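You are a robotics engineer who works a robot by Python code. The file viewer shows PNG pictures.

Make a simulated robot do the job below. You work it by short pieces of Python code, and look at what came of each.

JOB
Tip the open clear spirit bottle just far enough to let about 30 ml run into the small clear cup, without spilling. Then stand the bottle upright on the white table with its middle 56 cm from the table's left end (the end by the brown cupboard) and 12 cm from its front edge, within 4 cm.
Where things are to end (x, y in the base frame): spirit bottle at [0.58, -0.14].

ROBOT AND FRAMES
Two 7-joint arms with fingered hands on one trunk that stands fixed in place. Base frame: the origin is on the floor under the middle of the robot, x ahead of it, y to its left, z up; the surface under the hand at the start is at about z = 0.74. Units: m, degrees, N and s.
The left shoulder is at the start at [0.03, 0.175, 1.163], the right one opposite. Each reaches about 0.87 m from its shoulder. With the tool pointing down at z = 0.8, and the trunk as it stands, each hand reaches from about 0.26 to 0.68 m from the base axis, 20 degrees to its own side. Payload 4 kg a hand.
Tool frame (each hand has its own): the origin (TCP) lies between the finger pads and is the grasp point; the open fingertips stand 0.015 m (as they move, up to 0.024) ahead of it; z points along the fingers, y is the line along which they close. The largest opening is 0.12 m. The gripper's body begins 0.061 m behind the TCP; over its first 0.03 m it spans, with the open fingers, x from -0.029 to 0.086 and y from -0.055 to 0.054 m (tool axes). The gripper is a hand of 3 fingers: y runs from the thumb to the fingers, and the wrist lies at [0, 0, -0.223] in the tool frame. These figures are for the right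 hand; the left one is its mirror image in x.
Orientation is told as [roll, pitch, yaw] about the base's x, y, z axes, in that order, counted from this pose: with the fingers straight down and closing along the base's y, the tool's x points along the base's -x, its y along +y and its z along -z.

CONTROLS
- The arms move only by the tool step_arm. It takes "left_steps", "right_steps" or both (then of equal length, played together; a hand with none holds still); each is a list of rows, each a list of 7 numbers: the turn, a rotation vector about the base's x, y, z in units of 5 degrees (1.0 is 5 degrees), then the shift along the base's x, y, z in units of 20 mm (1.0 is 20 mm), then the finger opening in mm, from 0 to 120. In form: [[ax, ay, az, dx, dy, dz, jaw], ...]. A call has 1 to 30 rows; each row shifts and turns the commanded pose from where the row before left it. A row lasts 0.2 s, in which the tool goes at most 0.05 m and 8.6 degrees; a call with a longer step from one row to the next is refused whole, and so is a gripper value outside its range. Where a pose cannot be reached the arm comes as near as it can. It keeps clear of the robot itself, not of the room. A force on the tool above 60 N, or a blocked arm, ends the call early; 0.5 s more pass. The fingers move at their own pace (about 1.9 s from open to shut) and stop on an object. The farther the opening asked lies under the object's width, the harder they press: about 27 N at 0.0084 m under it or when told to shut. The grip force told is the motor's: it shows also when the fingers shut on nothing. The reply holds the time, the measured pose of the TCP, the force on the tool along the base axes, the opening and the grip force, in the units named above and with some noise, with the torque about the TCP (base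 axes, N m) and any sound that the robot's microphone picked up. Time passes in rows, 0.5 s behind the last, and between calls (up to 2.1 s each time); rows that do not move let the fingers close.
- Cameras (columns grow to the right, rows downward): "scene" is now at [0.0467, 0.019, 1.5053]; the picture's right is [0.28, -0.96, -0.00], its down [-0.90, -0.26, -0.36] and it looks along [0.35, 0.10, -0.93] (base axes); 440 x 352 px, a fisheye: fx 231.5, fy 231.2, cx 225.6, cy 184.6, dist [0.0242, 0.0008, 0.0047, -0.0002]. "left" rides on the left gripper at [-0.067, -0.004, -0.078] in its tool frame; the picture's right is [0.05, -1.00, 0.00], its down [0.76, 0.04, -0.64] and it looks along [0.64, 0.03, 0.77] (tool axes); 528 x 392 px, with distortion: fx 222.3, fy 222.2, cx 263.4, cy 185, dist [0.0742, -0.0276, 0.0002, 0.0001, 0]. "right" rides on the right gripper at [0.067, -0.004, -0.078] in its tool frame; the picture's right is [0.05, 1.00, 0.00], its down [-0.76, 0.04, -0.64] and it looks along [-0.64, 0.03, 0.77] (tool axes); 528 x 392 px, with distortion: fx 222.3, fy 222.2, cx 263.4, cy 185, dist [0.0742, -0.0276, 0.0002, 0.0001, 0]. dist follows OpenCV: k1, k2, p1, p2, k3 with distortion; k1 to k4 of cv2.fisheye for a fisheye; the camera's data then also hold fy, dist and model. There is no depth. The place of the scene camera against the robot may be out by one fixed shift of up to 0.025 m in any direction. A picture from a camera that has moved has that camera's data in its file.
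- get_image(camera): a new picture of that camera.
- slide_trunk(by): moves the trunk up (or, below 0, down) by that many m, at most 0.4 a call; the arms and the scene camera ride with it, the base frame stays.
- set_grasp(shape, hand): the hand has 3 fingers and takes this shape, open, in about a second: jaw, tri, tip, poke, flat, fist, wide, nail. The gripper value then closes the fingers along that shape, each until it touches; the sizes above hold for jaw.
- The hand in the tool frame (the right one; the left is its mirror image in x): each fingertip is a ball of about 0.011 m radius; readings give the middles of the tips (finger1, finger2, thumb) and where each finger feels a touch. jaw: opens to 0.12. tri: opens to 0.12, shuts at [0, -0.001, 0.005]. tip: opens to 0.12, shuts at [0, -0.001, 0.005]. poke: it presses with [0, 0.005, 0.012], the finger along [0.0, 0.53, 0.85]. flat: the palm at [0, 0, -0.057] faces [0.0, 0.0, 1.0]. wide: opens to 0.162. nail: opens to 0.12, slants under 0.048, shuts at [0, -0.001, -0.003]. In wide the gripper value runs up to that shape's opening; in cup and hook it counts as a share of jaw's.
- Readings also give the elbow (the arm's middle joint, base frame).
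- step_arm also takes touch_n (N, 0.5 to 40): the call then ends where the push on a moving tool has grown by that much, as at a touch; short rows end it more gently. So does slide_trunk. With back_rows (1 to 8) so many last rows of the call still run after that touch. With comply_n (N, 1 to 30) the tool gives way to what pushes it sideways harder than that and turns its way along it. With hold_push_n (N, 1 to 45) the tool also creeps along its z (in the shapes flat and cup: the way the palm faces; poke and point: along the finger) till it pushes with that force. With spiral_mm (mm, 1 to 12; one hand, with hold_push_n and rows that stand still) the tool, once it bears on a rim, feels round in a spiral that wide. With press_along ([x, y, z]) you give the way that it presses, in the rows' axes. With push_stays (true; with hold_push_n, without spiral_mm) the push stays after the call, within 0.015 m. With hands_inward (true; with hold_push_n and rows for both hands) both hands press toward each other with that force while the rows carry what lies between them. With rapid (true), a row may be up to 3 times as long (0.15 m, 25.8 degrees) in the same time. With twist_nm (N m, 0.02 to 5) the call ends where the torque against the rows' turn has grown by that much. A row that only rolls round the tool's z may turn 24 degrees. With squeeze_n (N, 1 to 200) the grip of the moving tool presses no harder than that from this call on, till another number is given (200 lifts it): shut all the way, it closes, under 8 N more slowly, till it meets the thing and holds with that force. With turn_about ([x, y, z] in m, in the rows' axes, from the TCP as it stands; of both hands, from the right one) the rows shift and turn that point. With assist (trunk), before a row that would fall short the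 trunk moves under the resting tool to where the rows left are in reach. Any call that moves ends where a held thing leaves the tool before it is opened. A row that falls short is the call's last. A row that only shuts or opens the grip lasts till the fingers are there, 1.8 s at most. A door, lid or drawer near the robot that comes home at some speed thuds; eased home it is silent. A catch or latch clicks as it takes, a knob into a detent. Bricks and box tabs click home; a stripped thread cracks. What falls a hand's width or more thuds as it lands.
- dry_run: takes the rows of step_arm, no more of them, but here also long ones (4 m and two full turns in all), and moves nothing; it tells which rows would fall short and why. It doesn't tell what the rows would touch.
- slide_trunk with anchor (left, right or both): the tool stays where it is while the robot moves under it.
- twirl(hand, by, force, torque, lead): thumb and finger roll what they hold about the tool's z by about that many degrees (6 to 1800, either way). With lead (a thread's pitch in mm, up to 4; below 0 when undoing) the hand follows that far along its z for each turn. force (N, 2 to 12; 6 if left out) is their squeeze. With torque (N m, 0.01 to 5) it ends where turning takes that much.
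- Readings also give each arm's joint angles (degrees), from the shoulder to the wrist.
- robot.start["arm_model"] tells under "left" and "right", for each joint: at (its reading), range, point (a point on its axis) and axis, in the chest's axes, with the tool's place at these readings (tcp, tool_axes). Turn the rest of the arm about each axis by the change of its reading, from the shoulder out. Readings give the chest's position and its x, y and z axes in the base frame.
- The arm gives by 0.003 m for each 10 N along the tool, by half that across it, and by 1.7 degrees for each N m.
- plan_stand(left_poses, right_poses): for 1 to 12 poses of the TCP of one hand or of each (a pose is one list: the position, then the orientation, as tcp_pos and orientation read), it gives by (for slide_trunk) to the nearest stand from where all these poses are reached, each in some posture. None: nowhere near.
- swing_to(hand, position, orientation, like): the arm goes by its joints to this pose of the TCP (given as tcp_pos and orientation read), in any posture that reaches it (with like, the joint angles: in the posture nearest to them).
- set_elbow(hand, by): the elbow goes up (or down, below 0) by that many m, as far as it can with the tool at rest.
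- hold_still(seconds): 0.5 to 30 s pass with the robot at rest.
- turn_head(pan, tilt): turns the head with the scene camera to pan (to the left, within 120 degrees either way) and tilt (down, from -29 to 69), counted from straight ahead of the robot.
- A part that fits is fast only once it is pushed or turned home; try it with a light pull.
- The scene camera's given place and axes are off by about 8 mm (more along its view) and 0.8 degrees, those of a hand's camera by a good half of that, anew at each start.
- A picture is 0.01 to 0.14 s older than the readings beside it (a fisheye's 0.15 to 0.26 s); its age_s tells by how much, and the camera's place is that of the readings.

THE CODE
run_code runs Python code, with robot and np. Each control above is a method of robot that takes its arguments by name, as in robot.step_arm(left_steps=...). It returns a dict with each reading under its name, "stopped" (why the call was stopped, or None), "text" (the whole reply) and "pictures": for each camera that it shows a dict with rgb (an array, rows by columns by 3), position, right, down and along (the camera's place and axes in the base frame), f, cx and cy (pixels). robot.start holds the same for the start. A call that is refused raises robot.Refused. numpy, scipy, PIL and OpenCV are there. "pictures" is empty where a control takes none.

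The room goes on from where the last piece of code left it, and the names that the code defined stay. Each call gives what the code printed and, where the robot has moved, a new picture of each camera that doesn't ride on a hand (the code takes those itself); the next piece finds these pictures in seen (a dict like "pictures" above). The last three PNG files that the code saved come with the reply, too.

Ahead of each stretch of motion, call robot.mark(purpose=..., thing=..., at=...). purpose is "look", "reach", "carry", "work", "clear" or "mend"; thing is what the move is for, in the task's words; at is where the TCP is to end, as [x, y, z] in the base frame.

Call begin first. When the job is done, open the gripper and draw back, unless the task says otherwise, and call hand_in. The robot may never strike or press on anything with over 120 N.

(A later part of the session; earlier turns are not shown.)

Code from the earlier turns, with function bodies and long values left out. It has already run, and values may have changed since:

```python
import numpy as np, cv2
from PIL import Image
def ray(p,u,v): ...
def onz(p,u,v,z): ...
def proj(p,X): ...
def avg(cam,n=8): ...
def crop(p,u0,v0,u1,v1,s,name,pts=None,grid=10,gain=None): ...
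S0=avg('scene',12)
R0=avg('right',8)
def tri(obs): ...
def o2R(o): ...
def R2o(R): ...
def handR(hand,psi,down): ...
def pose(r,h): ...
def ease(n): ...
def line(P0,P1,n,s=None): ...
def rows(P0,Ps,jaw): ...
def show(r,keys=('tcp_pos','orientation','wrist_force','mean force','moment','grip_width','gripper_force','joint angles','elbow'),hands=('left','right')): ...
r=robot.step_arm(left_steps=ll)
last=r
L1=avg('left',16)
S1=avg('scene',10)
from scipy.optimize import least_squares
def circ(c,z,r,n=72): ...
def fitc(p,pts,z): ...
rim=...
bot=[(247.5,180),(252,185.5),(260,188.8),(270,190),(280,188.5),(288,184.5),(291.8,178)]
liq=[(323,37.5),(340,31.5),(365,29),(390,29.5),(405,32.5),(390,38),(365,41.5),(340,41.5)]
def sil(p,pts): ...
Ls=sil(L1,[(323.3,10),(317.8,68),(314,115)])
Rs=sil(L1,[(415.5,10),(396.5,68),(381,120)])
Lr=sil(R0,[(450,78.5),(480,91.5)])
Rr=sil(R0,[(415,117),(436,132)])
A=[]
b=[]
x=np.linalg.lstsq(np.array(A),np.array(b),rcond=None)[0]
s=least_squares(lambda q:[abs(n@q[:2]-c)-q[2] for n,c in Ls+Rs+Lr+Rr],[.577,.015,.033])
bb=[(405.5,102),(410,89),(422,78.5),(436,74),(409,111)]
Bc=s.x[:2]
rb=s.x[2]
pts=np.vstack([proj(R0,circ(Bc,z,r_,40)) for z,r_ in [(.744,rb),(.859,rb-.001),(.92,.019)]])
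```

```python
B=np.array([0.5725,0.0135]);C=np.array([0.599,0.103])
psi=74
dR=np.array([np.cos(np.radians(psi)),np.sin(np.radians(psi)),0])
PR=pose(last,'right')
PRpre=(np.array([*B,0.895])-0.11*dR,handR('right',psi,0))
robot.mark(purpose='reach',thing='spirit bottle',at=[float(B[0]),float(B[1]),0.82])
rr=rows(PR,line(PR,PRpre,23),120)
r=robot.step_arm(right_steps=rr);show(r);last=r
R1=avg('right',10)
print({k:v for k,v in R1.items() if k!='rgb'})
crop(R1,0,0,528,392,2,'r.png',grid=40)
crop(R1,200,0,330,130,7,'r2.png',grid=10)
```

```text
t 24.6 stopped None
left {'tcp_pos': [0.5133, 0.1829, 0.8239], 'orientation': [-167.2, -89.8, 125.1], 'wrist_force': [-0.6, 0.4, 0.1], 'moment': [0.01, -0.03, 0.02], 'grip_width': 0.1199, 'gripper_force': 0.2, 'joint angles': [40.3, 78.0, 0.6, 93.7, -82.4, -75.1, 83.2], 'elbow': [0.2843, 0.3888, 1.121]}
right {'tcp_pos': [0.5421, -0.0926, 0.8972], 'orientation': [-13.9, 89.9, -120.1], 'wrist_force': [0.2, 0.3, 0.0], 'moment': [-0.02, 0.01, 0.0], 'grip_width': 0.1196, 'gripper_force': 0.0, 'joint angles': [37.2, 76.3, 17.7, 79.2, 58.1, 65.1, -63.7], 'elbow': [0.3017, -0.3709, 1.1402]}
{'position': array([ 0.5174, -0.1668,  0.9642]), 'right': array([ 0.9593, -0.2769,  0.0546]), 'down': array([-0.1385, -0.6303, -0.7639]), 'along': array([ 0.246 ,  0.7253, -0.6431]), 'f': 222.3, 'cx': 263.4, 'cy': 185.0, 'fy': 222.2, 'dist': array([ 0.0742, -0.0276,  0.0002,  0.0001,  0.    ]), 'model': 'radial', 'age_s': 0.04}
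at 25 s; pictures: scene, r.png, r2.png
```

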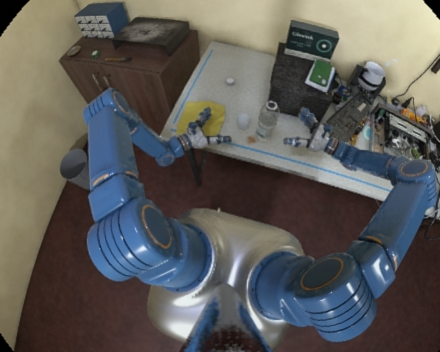

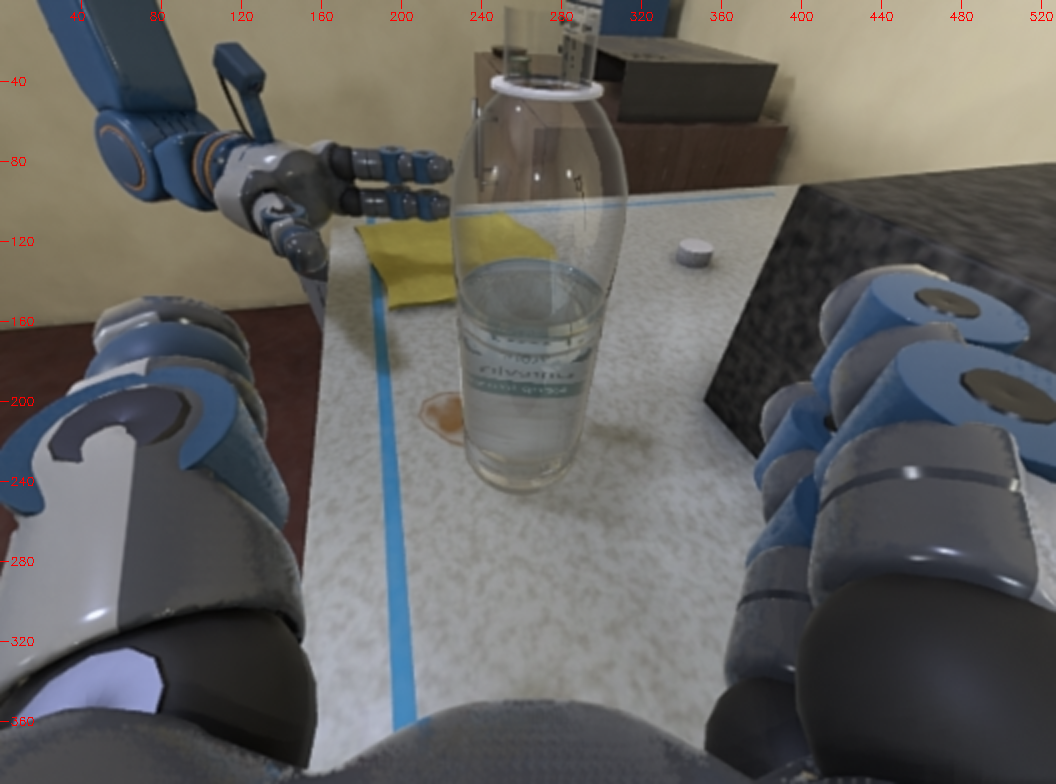

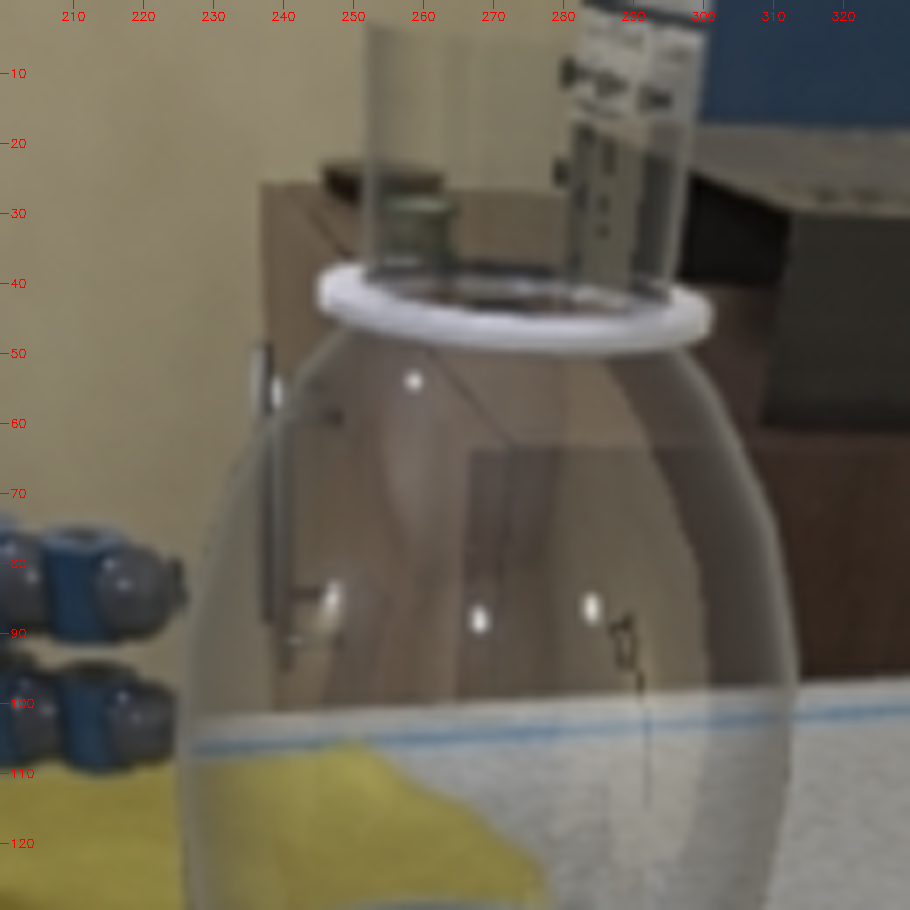

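```python
R1=avg('right',16)
crop(R1,240,0,312,56,13,'r2.png',grid=5,gain=(40,190))
crop(R1,215,110,325,255,7,'r.png',grid=10,gain=(30,200))
def prof(p,u,v,Bc):
    d=ray(p,u,v);o=p['position'];t=((Bc-o[:2])@d[:2])/(d[:2]@d[:2]);X=o+t*d
    n=np.array([d[1],-d[0]])/np.linalg.norm(d[:2]);return round(float(X[2]),4),round(float((X[:2]-Bc)@n),4)
for a,b in [((251.6,3.5),(300,5.5)),((251.3,36),(297.3,38.5)),((245,41.5),(301.3,44.5)),((248,47.5),(297,50)),((240,57),(304,60)),((233,68),(309.5,72)),((228,80),(312.5,84)),((225.5,92),(313.3,96)),((224.7,105),(312.7,108)),((225.8,125),(309.5,125))]:
    print(prof(R1,*a,B),prof(R1,*b,B))
print(tri([(R1,273.2,43),(S1,271,105)]))
```

```text
(0.9578, -0.0102) (0.9586, 0.0209)
(0.9409, -0.0101) (0.9415, 0.0219)
(0.9376, -0.0145) (0.9383, 0.0252)
(0.9341, -0.0123) (0.9349, 0.0228)
(0.9281, -0.0181) (0.9293, 0.0288)
(0.9209, -0.0235) (0.9222, 0.0341)
(0.9127, -0.0276) (0.9146, 0.0379)
(0.904, -0.03) (0.9063, 0.0403)
(0.8939, -0.0313) (0.8973, 0.0417)
(0.8765, -0.0315) (0.8828, 0.042)
(array([0.5742, 0.0143, 0.9338]), [0.0055, 0.0055])
at 25 s; pictures: r2.png, r.png
```

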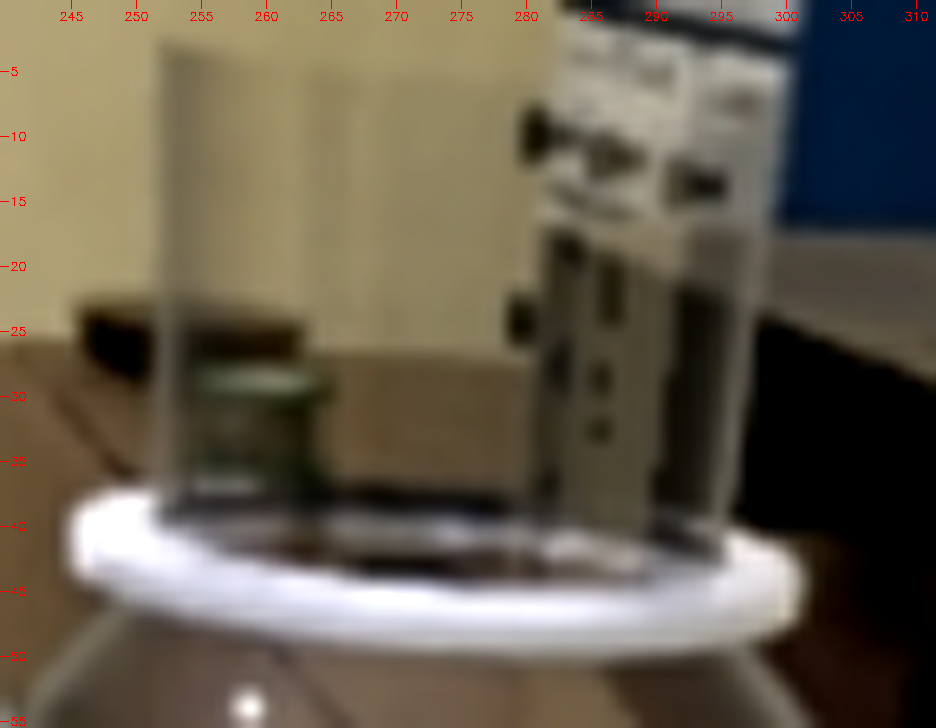

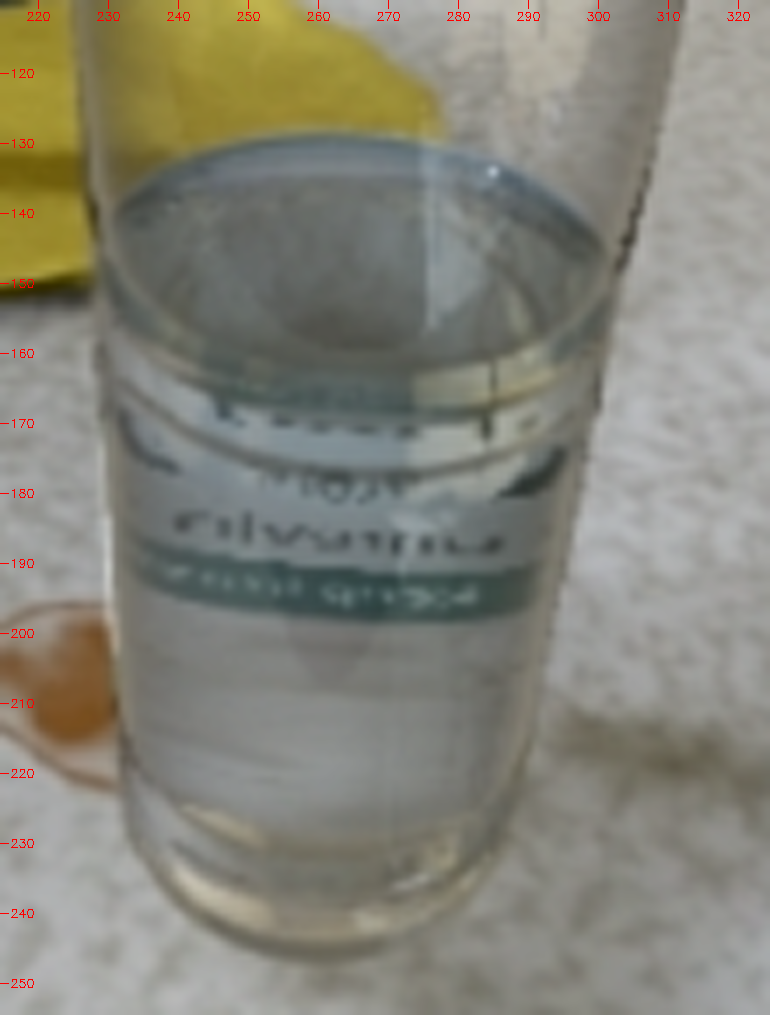

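```python
bb=[(234,232),(241,240.5),(250,245),(261,246.7),(272,245),(281,239.5),(286.5,231)]
print(fitc(R1,bb,.742),fitc(R1,bb,.746))
liq=[(230.5,141),(240,133),(262,128.5),(285,133),(298,142),(301,148),(290,158),(265,162),(245,158),(233,149)]
for z in [.853,.856,.859,.862]: print(z,fitc(R1,liq,z))
print('box',onz(R1,352.5,200.5,.741),'cap',tri([(R1,347,123),(L1,88,133)]))
crop(R1,190,170,380,240,5,'r.png',grid=10)
crop(R1,160,90,420,170,4,'r2.png',grid=20)
L1b=avg('left',8)
crop(L1b,40,60,400,320,3,'l.png',grid=20)
```

```text
(array([0.5769, 0.0114, 0.0352]), np.float64(0.0002)) (array([0.5758, 0.0082, 0.0346]), np.float64(0.0002))
0.853 (array([0.5798, 0.0198, 0.0335]), np.float64(0.0018))
0.856 (array([0.5781, 0.0148, 0.0326]), np.float64(0.0017))
0.859 (array([0.5764, 0.0097, 0.0317]), np.float64(0.0017))
0.862 (array([0.5747, 0.0047, 0.0308]), np.float64(0.0016))
box [0.72155458 0.02262546 0.741     ] cap (array([0.8325, 0.2256, 0.759 ]), [0.0017, 0.0017])
at 25 s; pictures: r.png, r2.png, l.png
```

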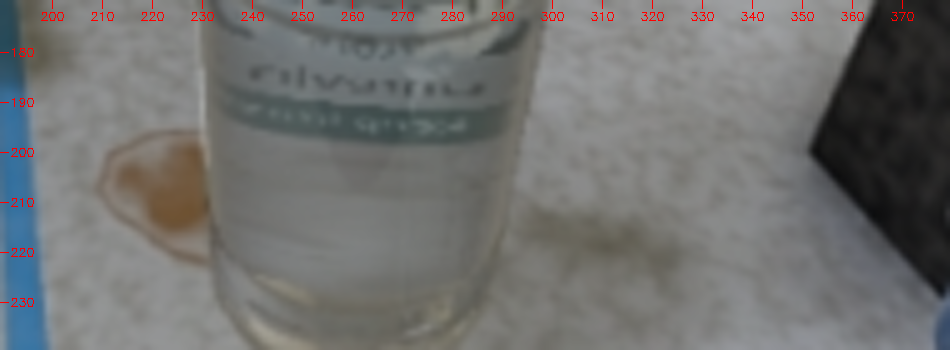

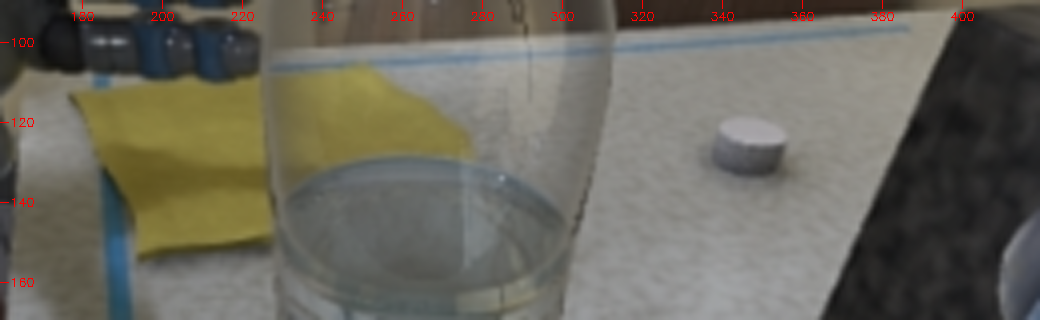

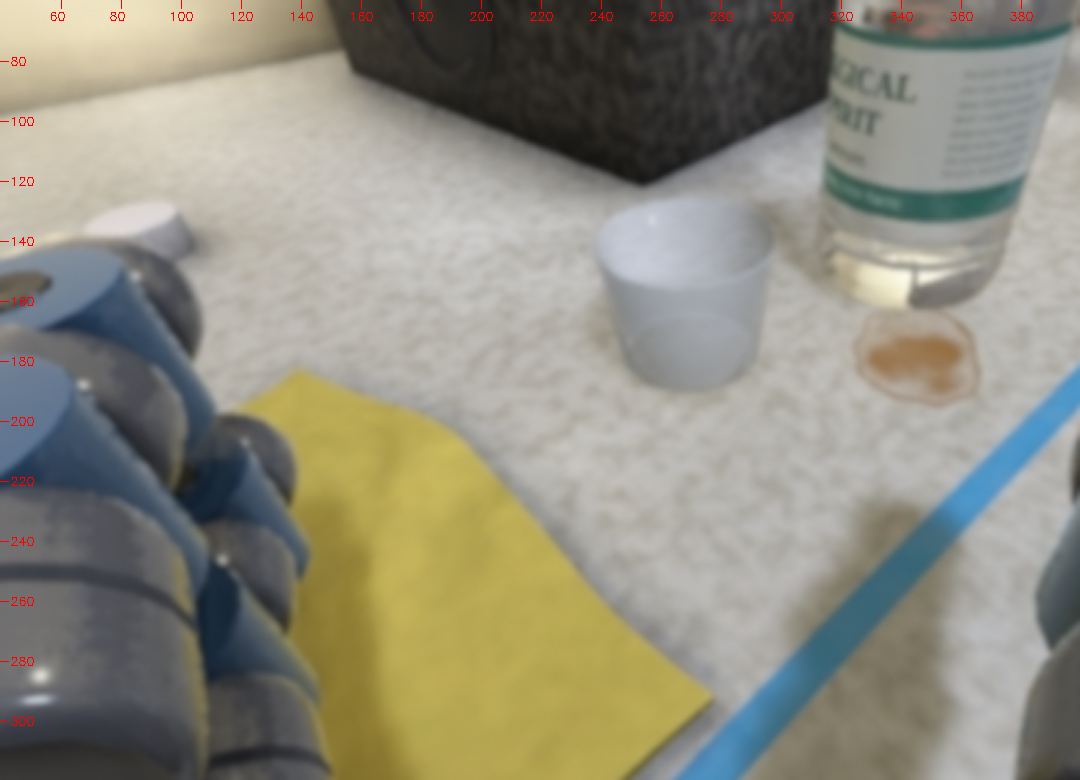

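```python
B=np.array([0.5758,0.0102])
PR=pose(last,'right')
Rg=handR('right',psi,0)
G=np.array([*B,0.824])+0.003*dR
def bez(p0,p1,p2,s): return [(1-t)**2*p0+2*t*(1-t)*p1+t*t*p2 for t in s]
ps=bez(PR[0],G-0.075*dR+[0,0,0.005],G,ease(11))
Ps=[(p,Rg) for p in ps]
jaw=[120]*7+[114,108,102,96]
robot.mark(purpose='reach',thing='spirit bottle',at=[float(x) for x in G])
r=robot.step_arm(right_steps=rows(PR,Ps,jaw));show(r,hands=['right']);last=r
R2=avg('right',4);L2=avg('left',4)
crop(R2,0,0,528,392,2,'r.png',grid=40)
crop(L2,200,0,528,220,3,'l.png',grid=20)
```

```text
t 27.3 stopped None
right {'tcp_pos': [0.5774, 0.0133, 0.8224], 'orientation': [-30.0, 90.0, -135.9], 'wrist_force': [0.1, 1.4, 0.9], 'moment': [-0.01, 0.0, -0.02], 'grip_width': 0.1007, 'gripper_force': 1.1, 'joint angles': [27.2, 95.4, 20.2, 58.5, 59.0, 61.4, -61.8], 'elbow': [0.3302, -0.2835, 1.0542]}
at 27 s; pictures: scene, r.png, l.png
```

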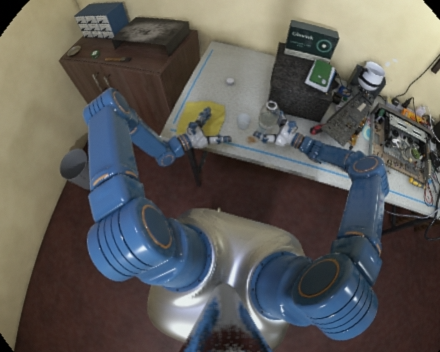

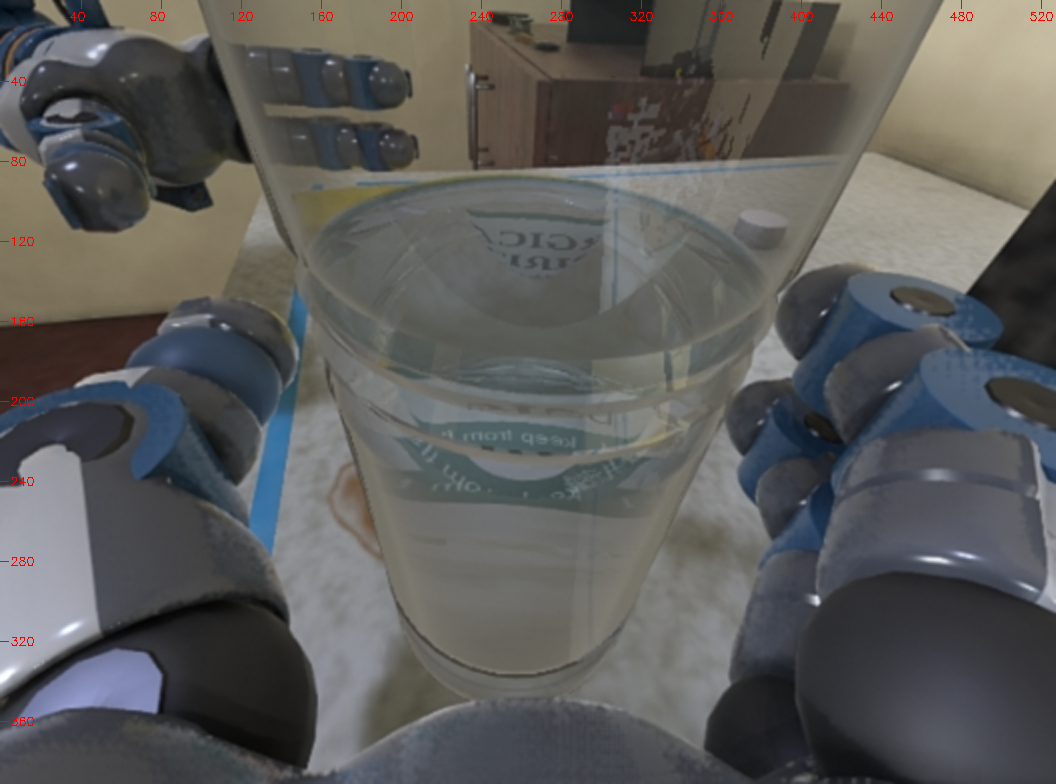

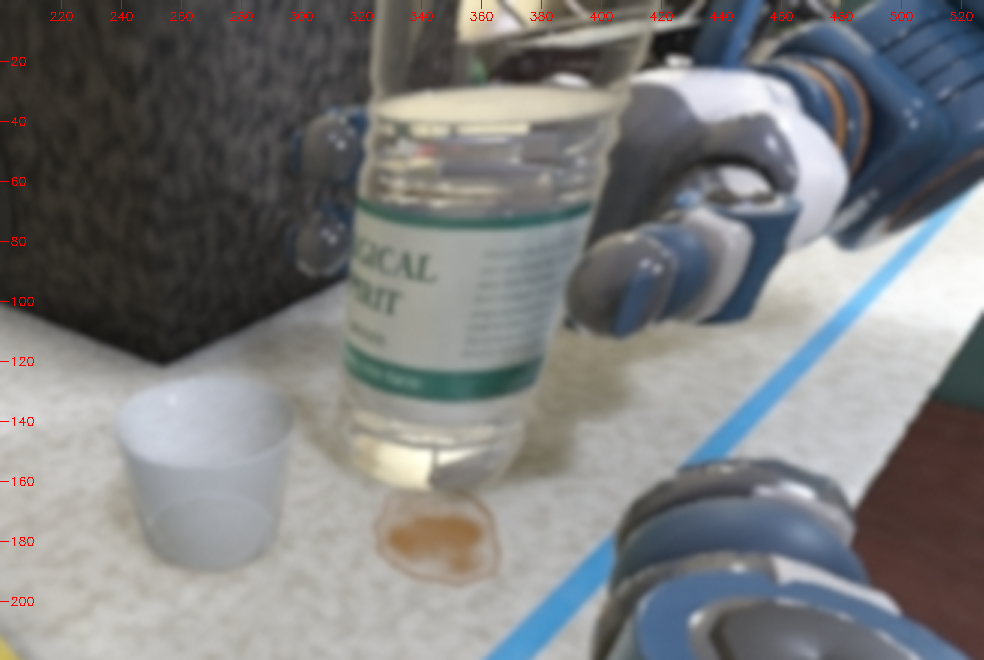

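```python
Lr=sil(R2,[(103,5),(128,65),(183,250)]);Rr=sil(R2,[(466,5),(432,75),(342,252)])
for r_ in [.034,.035,.036]:
    s=least_squares(lambda q:[abs(n@q[:2]-c)-r_ for n,c in Lr+Rr],[.577,.012]);
    p,R=pose(last,'right');print(r_,s.x.round(4),s.fun.round(4),(R.T@(np.array([*s.x,p[2]])-p)).round(4))
print(last['right_fingertips'])
```

```text
0.034 [ 5.735e-01 -4.000e-04] [ 0.0004 -0.0005  0.0001 -0.      0.0001 -0.0001] [-0.      0.     -0.0142]
0.035 [0.5741 0.0014] [ 0.0004 -0.0005  0.0001 -0.      0.0001 -0.0001] [-0.      0.0001 -0.0123]
0.036 [0.5748 0.0032] [ 0.0004 -0.0005  0.0001 -0.      0.0001 -0.0001] [-0.      0.0002 -0.0104]
[[0.0159, 0.0615, 0.0062], [-0.015, 0.0611, 0.0042], [0.0004, -0.0607, 0.0042]]
at 27 s; pictures: none, as the robot has not moved
```

```python
r=robot.get_image(camera='left');print(r['right_fingertips'],r['right_grip_width'])
L2=avg('left',8);R2=avg('right',8)
p,R=pose(r,'right');T=np.array(r['right_fingertips'])@R.T+p
print(proj(L2,T),proj(R2,T))
def ball(cam,X,rad,n=24):
    d=X-cam['position'];d/=np.linalg.norm(d);a=np.cross(d,[0,0,1.]);a/=np.linalg.norm(a);b=np.cross(d,a)
    t=np.linspace(0,2*np.pi,n,endpoint=False)[:,None];return proj(cam,X+rad*(np.cos(t)*a+np.sin(t)*b))
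crop(L2,285,20,445,130,7,'l.png',pts=np.vstack([ball(L2,X,.011) for X in T]))
crop(R2,40,110,500,260,2.5 if False else 3,'r.png',pts=np.vstack([ball(R2,X,.011,40) for X in T]),grid=20)
```

```text
Traceback (most recent call last):
  File "code15", line 2, in <module>
    r=robot.get_image(camera='left');print(r['right_fingertips'],r['right_grip_width'])
                                           ~^^^^^^^^^^^^^^^^^^^^
KeyError: 'right_fingertips'
at 27 s; pictures: none, as the robot has not moved
```

```python
L2=avg('left',8);R2=avg('right',8)
p,R=pose(last,'right');T=np.array(last['right_fingertips'])@R.T+p
print(proj(L2,T),proj(R2,T))
def ball(cam,X,rad,n=24):
    d=X-cam['position'];d/=np.linalg.norm(d);a=np.cross(d,[0,0,1.]);a/=np.linalg.norm(a);b=np.cross(d,a)
    t=np.linspace(0,2*np.pi,n,endpoint=False)[:,None];return proj(cam,X+rad*(np.cos(t)*a+np.sin(t)*b))
crop(L2,285,20,445,130,7,'l.png',pts=np.vstack([ball(L2,X,.011) for X in T]))
crop(R2,40,110,500,260,3,'r.png',pts=np.vstack([ball(R2,X,.011,40) for X in T]),grid=20)
```

```text
[[308.58492483  53.1169282 ]
 [307.94558179  82.63287343]
 [399.04881355  97.6058587 ]] [[405.00721366 154.39923528]
 [378.45986318 206.66706126]
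 [132.7402488  173.41440964]]
at 27 s; pictures: l.png, r.png
```

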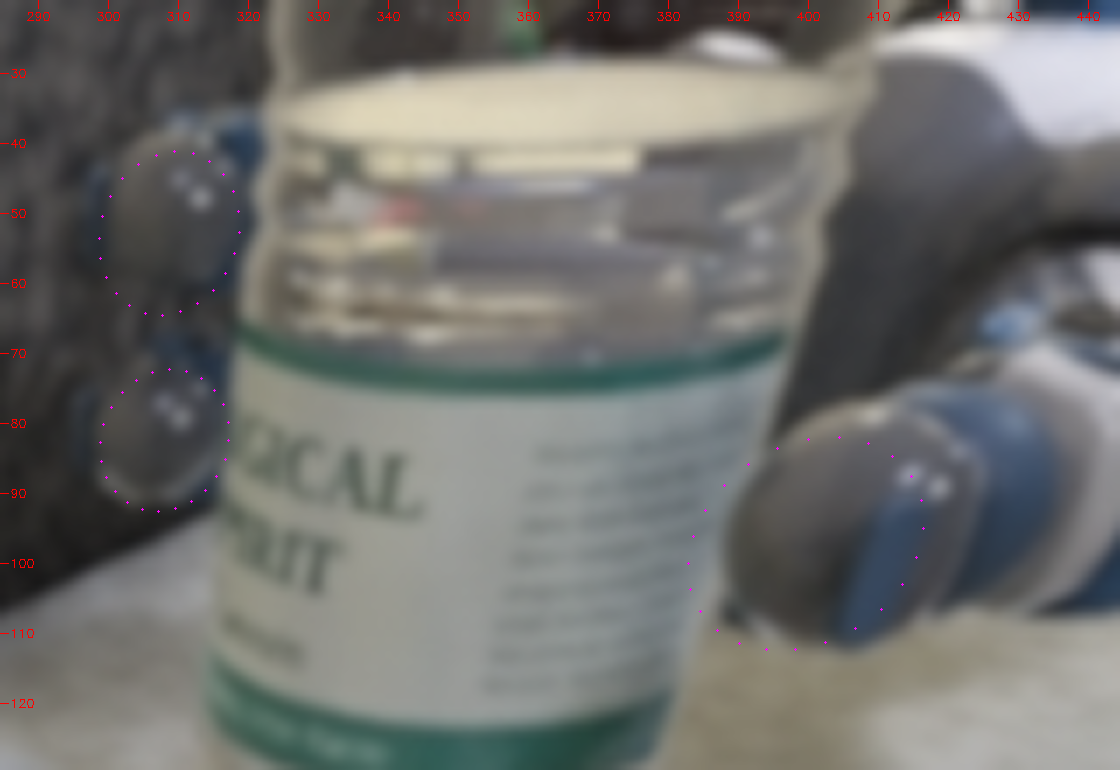

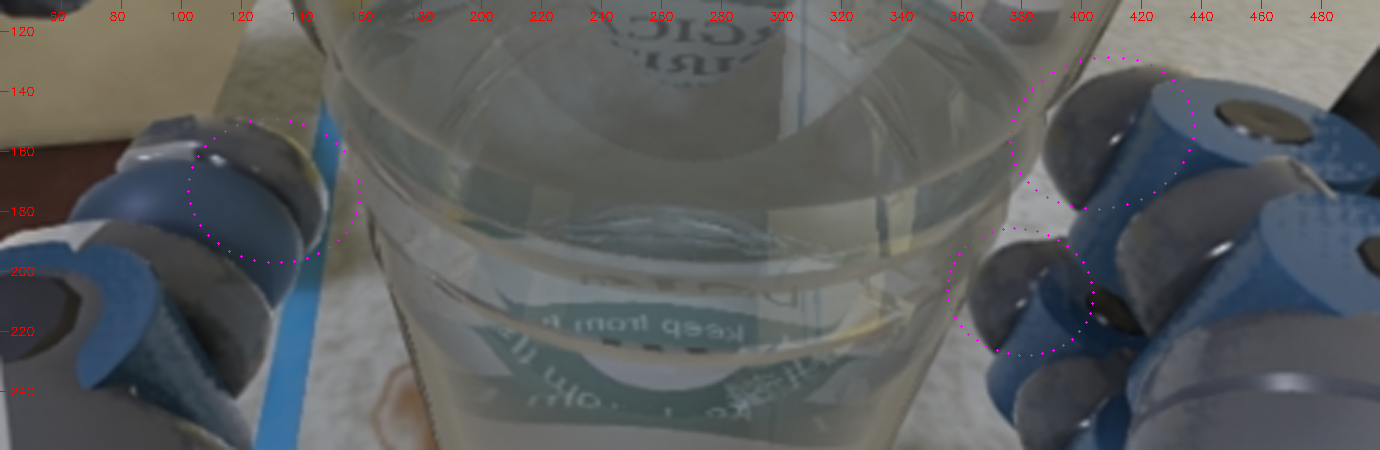

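```python
r=robot.step_arm(right_steps=[[0,0,0,0,0,0,50]]*3,squeeze_n=18);last=r
print('\n'.join(l for l in r['text'].split('\n') if not l.startswith('left')))
R3=avg('right',8);L3=avg('left',8)
crop(R3,0,0,528,392,2,'r.png',grid=40)
crop(L3,200,0,528,220,3,'l.png',grid=20)
```

```text
clock: 29.0
right_tcp_pos: [0.5775, 0.0134, 0.8226]
right_orientation: [-22.2, 89.9, -128.0]
right_wrist_force: [0.2, 0.5, 0.0]
right_mean force: [0.06, 0.33, 0.03]
right_moment: [0.0, 0.0, 0.03]
right_grip_width: 0.0579
right_gripper_force: 18.0
right_shape: jaw
right_fingertips: [[0.0147, 0.0415, 0.0045], [-0.015, 0.0401, 0.0041], [0.0003, -0.0389, 0.0018]]
right_touch: [[0.0153, 0.0331, 0.003], [-0.0145, 0.0313, 0.003], [0.0001, -0.0307, -0.0003]]
right_joint angles: [27.2, 95.4, 20.2, 58.5, 59.0, 61.4, -61.8]
right_elbow: [0.3279, -0.2844, 1.0555]
right joints allow a turn about the tool's z of: [230.0, -140.0]
trunk travel left (down, up): [-0.225, 0.315]
chest position: [0.0009, 0.0008, 1.1634]
chest axes: [[1.0, 0.0, -0.0005], [0.0, 1.0, -0.0001], [0.0005, 0.0001, 1.0]]
head pan, tilt: [16.0, 68.8]
at 29 s; pictures: scene, r.png, l.png
```

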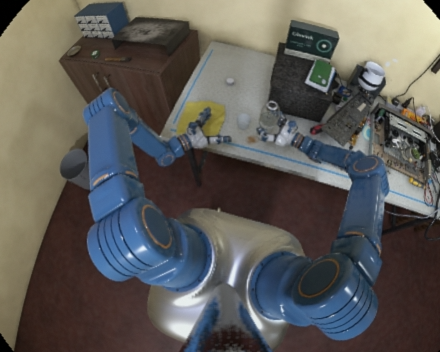

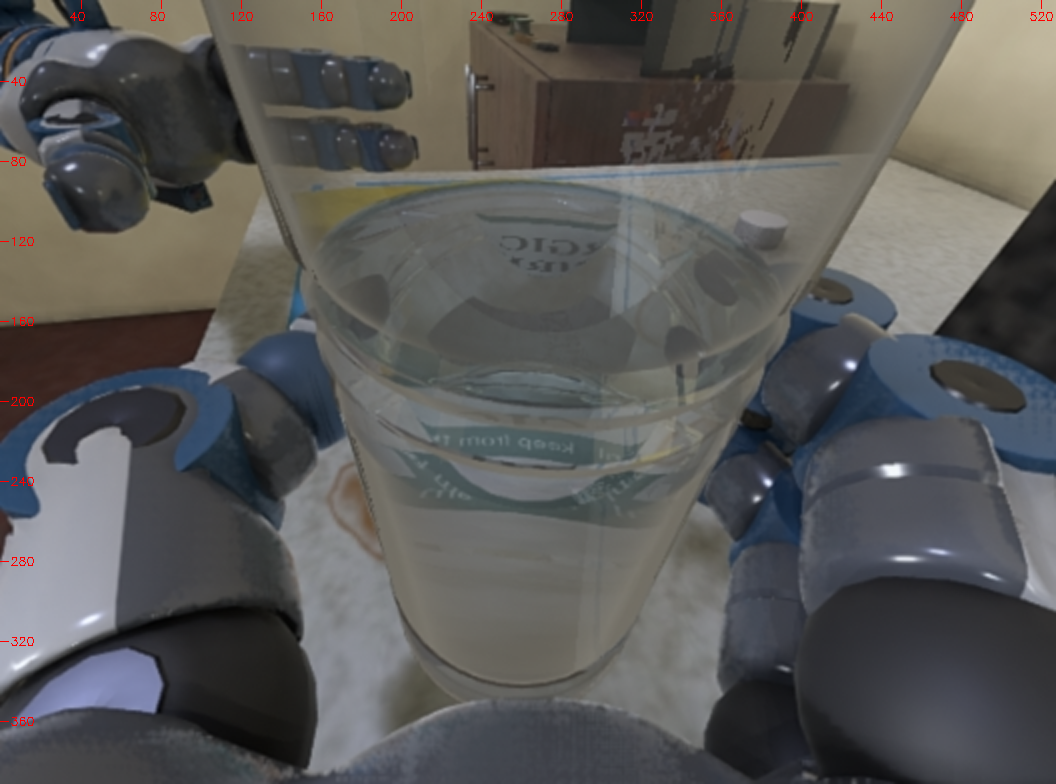

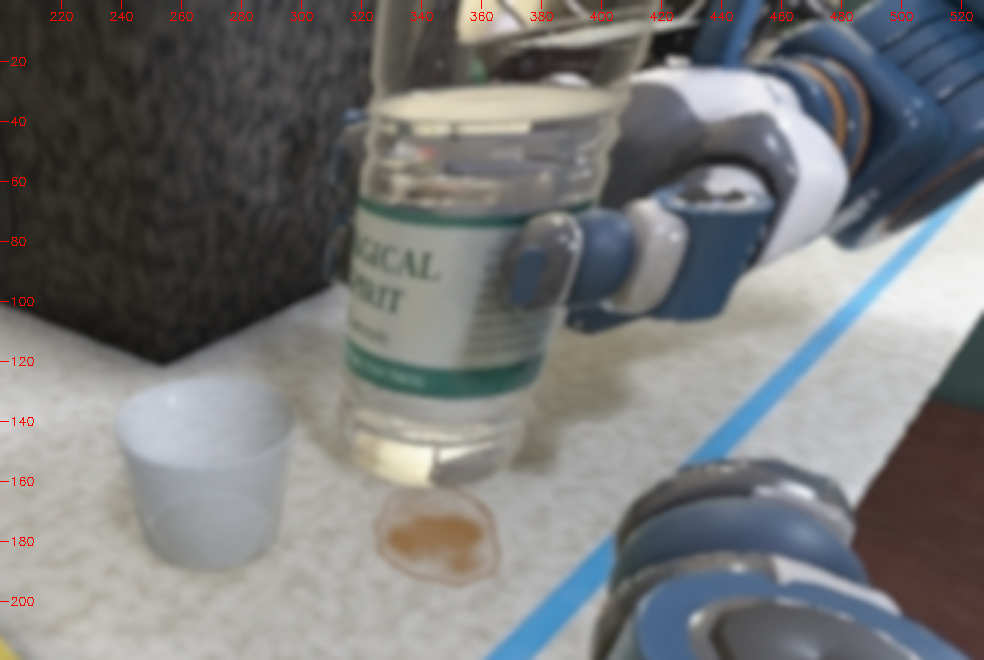

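```python
hs=np.array([0.003,0.012,0.155,0.164,0.172,0.1795,0.186,0.1916,0.1976,0.2135]);rs=np.array([0.028,0.0335,0.034,0.0326,0.0305,0.0268,0.0219,0.0163,0.0149,0.0145])-0.0012
hh=np.linspace(hs[0],hs[-1],800);ri=np.interp(hh,hs,rs);dh=hh[1]-hh[0]
def Vup(h): return (np.pi*ri**2*dh)[hh<h].sum()*1e6
def Vmax(th,head=0):
    t=np.radians(th);lev=hh[-1]*np.cos(t)-ri[-1]*np.sin(t)+head
    a=np.clip((lev-hh*np.cos(t))/np.sin(t)/ri,-1,1)
    return (ri**2*(np.pi-np.arccos(a)+a*np.sqrt(1-a*a))*dh).sum()*1e6
print(Vup(.114),Vup(.117),Vup(1))
for th in range(66,86,2): print(th,round(Vmax(th)),round(Vmax(th,.002)))
lip_t=np.array([0.134,0.001,0.0065])
PG=pose(last,'right')
def lowest(th):
    t=np.radians(th);return 0.081*np.cos(t)+0.027*np.sin(t)
def pourpose(th,clear,back=0.014,side=0.0):
    R=handR('right',psi,th);lipxy=C-back*dR[:2]+side*np.array([dR[1],-dR[0]])
    o=R@lip_t
    return (np.array([*(lipxy-o[:2]),0.742+clear+lowest(th)]),R)
P66=pourpose(66,0.016);print(P66[0],P66[0]+P66[1]@lip_t,pourpose(78,.011)[0])
n=28
Ps=[]
s=ease(n-2)
Ps.append((PG[0]+[0,0,0.006],Rg));Ps.append((PG[0]+[0,0,0.015],Rg))
for t in s:
    th=66*t
    xy=PG[0][:2]+(P66[0][:2]-PG[0][:2])*t
    cl=0.016+0.012*np.sin(np.pi*min(1,t*0.85+0.15))
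    Ps.append((np.array([*xy,0.742+cl+lowest(th)]),handR('right',psi,th)))
rr=rows((PG[0],Rg),Ps,40)
print(np.round(rr,2)[[0,1,2,3,10,15,-1]])
print(robot.dry_run(right_steps=rr+rows(Ps[-1],[pourpose(84,.012)],40))['text'])
```

```text
363.2307156284114 372.9431923325552 600.8817103641045
66 541 550
68 530 540
70 517 529
72 501 514
74 481 496
76 455 473
78 421 442
80 380 402
82 333 357
84 285 309
[ 0.55970892 -0.03039634  0.8156114 ] [0.59514108 0.08954234 0.86417606] [ 0.55767903 -0.03747538  0.79625083]
[[ 0.0e+00  0.0e+00  0.0e+00  0.0e+00  0.0e+00  3.0e-01  4.0e+01]
 [ 0.0e+00  0.0e+00  0.0e+00  0.0e+00  0.0e+00  4.5e-01  4.0e+01]
 [-1.8e-01  5.0e-02 -0.0e+00 -1.0e-02 -3.0e-02  3.8e-01  4.0e+01]
 [-2.4e-01  7.0e-02  0.0e+00 -2.0e-02 -4.0e-02  5.0e-02  4.0e+01]
 [-6.1e-01  1.7e-01  0.0e+00 -4.0e-02 -1.0e-01  3.0e-02  4.0e+01]
 [-6.8e-01  2.0e-01  0.0e+00 -5.0e-02 -1.2e-01 -1.0e-01  4.0e+01]
 [-1.8e-01  5.0e-02  0.0e+00 -1.0e-02 -3.0e-02 -7.0e-02  4.0e+01]]
every row is in reach
right fingertips at the last pose, as now bent (base frame): [[0.601, -0.036, 0.788], [0.591, -0.064, 0.784], [0.519, -0.028, 0.788]]
at 29 s; pictures: scene
```

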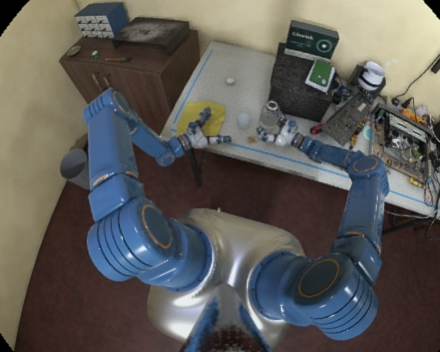

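```python
robot.mark(purpose='work',thing='spirit bottle (pour into the small clear cup)',at=[float(x) for x in P66[0]])
r=robot.step_arm(right_steps=rr);last=r
cmd=Ps[-1]
print('\n'.join(l for l in r['text'].split('\n') if not l.startswith('left')))
R4=avg('right',6);L4=avg('left',8);S4=avg('scene',8)
p,R=pose(last,'right')
def bottle_pts(p,R,cy=0.001,cz=-0.007,top=0.134):
    out=[]
    t=np.linspace(0,2*np.pi,24,endpoint=False)
    for x,r_ in [(top,.0147),(top-.019,.0187),(-0.079,.033)]:
        out.append(np.stack([np.full(24,x),cy+r_*np.cos(t),cz+r_*np.sin(t)],1)@R.T+p)
    return np.vstack(out)
crop(R4,0,0,528,392,2,'r.png',grid=40)
crop(L4,200,0,480,220,4,'l.png',grid=20,pts=proj(L4,bottle_pts(p,R)))
crop(S4,220,85,320,165,10,'s.png',pts=proj(S4,bottle_pts(p,R)))
```

```text
clock: 34.9
right_tcp_pos: [0.5606, -0.0313, 0.8167]
right_orientation: [-0.3, 24.0, -106.0]
right_wrist_force: [0.8, 0.5, -3.4]
right_moment: [0.06, 0.02, -0.02]
right_grip_width: 0.056
right_gripper_force: 18.2
right_shape: jaw
right_fingertips: [[0.0165, 0.0379, 0.0039], [-0.015, 0.0383, 0.0044], [-0.0006, -0.0382, 0.0027]]
right_touch: [[0.0166, 0.0306, 0.0032], [-0.0138, 0.0318, 0.0025], [0.0006, -0.0302, 0.0013]]
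right_joint angles: [-13.3, 69.3, -19.5, 82.9, 45.0, 29.7, -17.7]
right_elbow: [0.3444, -0.1473, 1.266]
right joints allow a turn about the tool's z of: [200.0, -230.0]
trunk travel left (down, up): [-0.225, 0.315]
chest position: [0.0012, 0.0007, 1.1632]
chest axes: [[1.0, 0.0, -0.0007], [0.0, 1.0, 0.0], [0.0007, 0.0, 1.0]]
head pan, tilt: [16.0, 68.8]
at 35 s; pictures: scene, r.png, l.png, s.png
```

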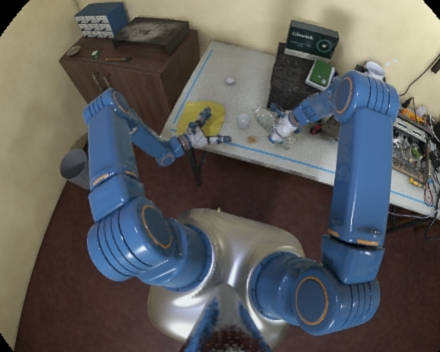

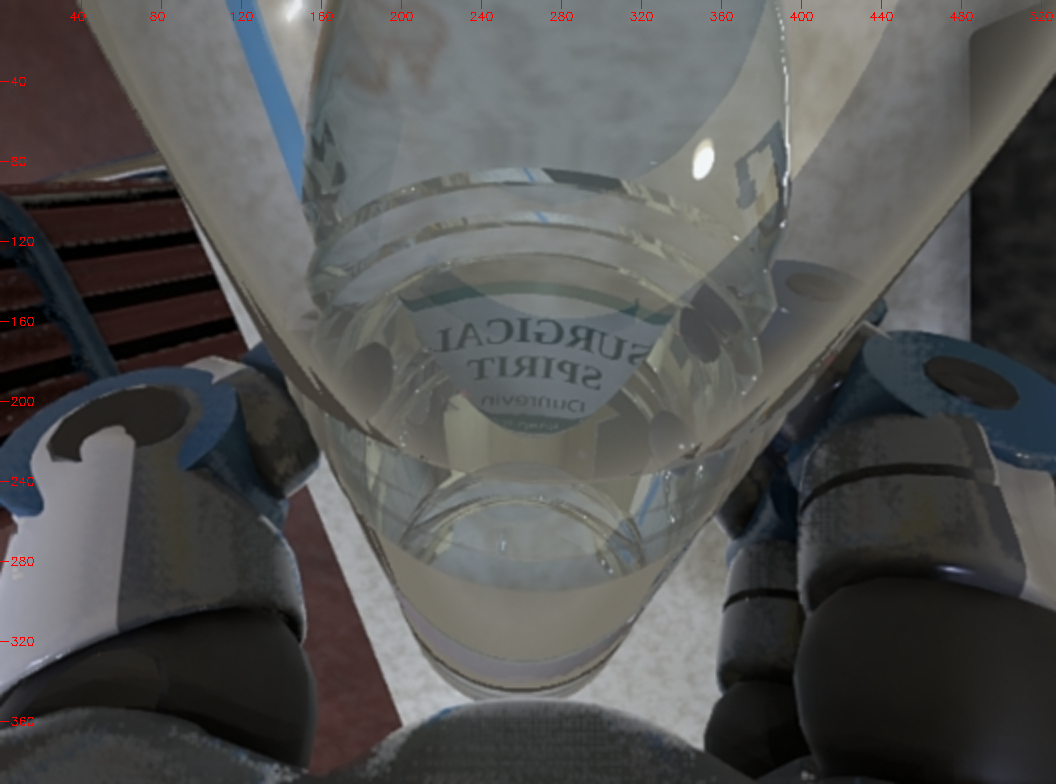

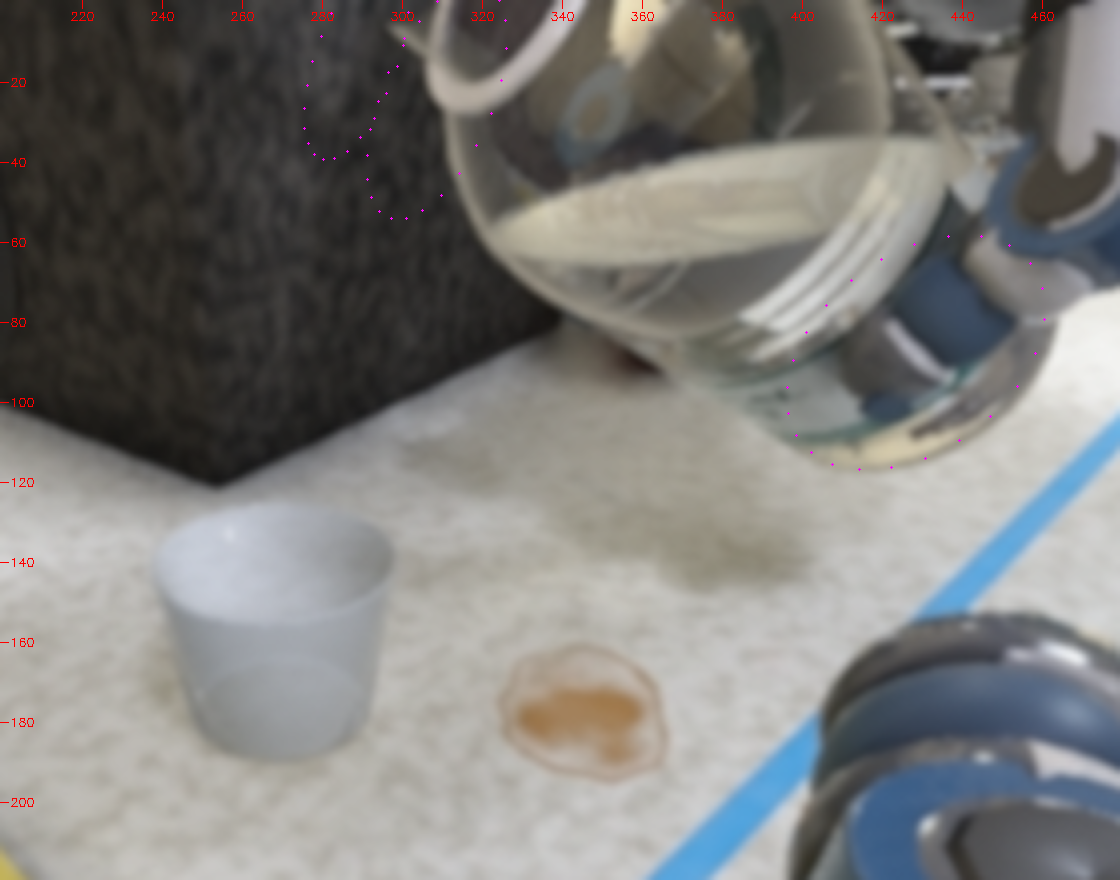

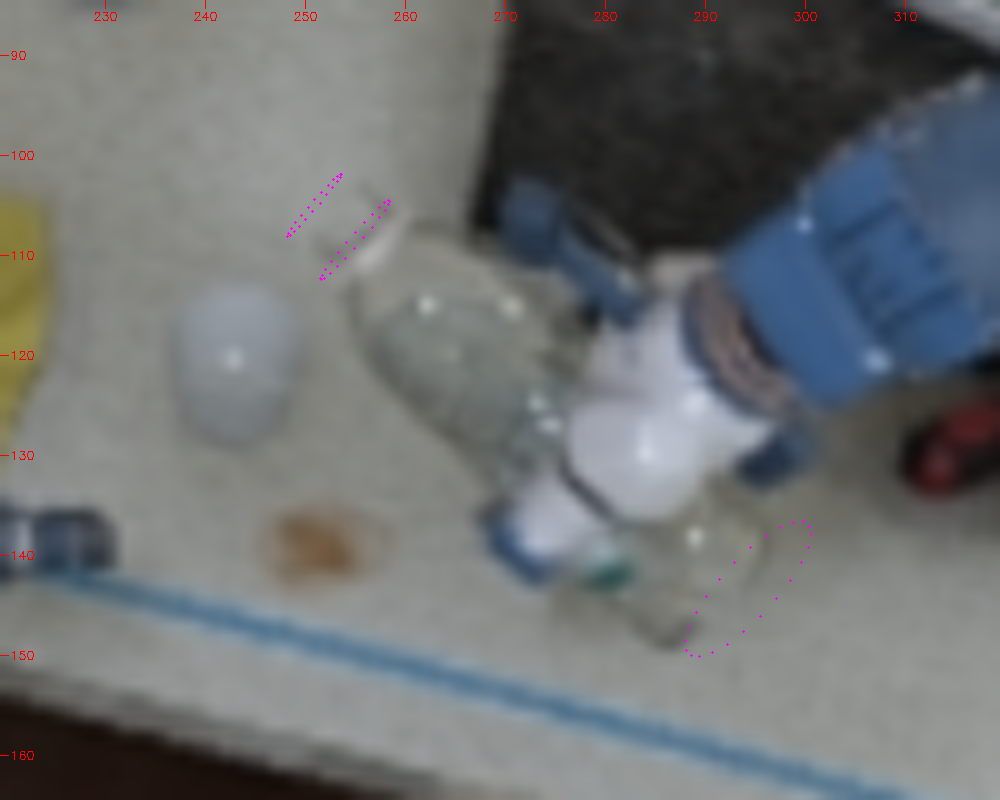

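```python
def fitaxis(cam,PT,lp,rp,rad=0.034):
    p,R=PT
    o=R.T@(cam['position']-p)
    def res(q):
        a=np.array([1,q[2],q[3]]);a/=np.linalg.norm(a);c=np.array([0,q[0],q[1]]);out=[]
        for u,v in lp+rp:
            d=R.T@ray(cam,u,v);n=np.cross(d,a);n/=np.linalg.norm(n);out.append(abs(n@(c-o))-rad)
        return out
    s=least_squares(res,[0,-.01,0,0]);return s.x[:2].round(4),np.degrees(np.arctan(s.x[2:])).round(1),np.round(s.fun,4)
PT4=pose(last,'right')
print('R2',fitaxis(R2,PG,[(103,5),(128,65),(183,250),(198,300)],[(466,5),(432,75),(342,252),(316,305)]))
print('R3',fitaxis(R3,PG,[(104,5),(129,65),(183,250),(198,300)],[(484,5),(445,75),(348,252),(320,305)]))
print('R4',fitaxis(R4,PT4,[(40,5),(82,80),(173,250),(200,300)],[(524,42),(486,92),(358,260),(325,305)]))
r=robot.hold_still(seconds=2);last=r;show(r,keys=('mean force','grip_width','gripper_force','fingertips','touch'),hands=['right'])
R5=avg('right',6);L5=avg('left',8)
Image.fromarray(np.clip(128+3*(R5['rgb'].astype(int)-R4['rgb']),0,255).astype(np.uint8)).resize((1056,784)).save('d.png')
crop(L5,200,0,480,220,4,'l.png',grid=20)
```

```text
R2 (array([-0.0002, -0.0141]), array([ 0.1, -0.5]), array([ 0.0004, -0.0005,  0.0001, -0.0001, -0.0001,  0.0001,  0.0001,
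       -0.0001]))
R3 (array([ 0.0007, -0.0156]), array([ 0.3, -0.7]), array([ 0.0004, -0.0005,  0.0002, -0.0001,  0.    , -0.0001,  0.0001,
       -0.    ]))
R4 (array([-0.0003, -0.0189]), array([-1.3, -6.2]), array([ 0.    , -0.0001,  0.0002, -0.0001,  0.    , -0.    ,  0.    ,
       -0.    ]))
t 36.9 stopped None
right {'mean force': [-0.19, -0.14, -3.28], 'grip_width': 0.056, 'gripper_force': 17.9, 'fingertips': [[0.015, 0.0386, 0.004], [-0.015, 0.0383, 0.0044], [-0.0006, -0.0382, 0.0027]], 'touch': [[0.0144, 0.0316, 0.0025], [-0.0161, 0.0311, 0.0018], [0.0003, -0.0295, 0.0008]]}
at 37 s; pictures: scene, d.png, l.png
```

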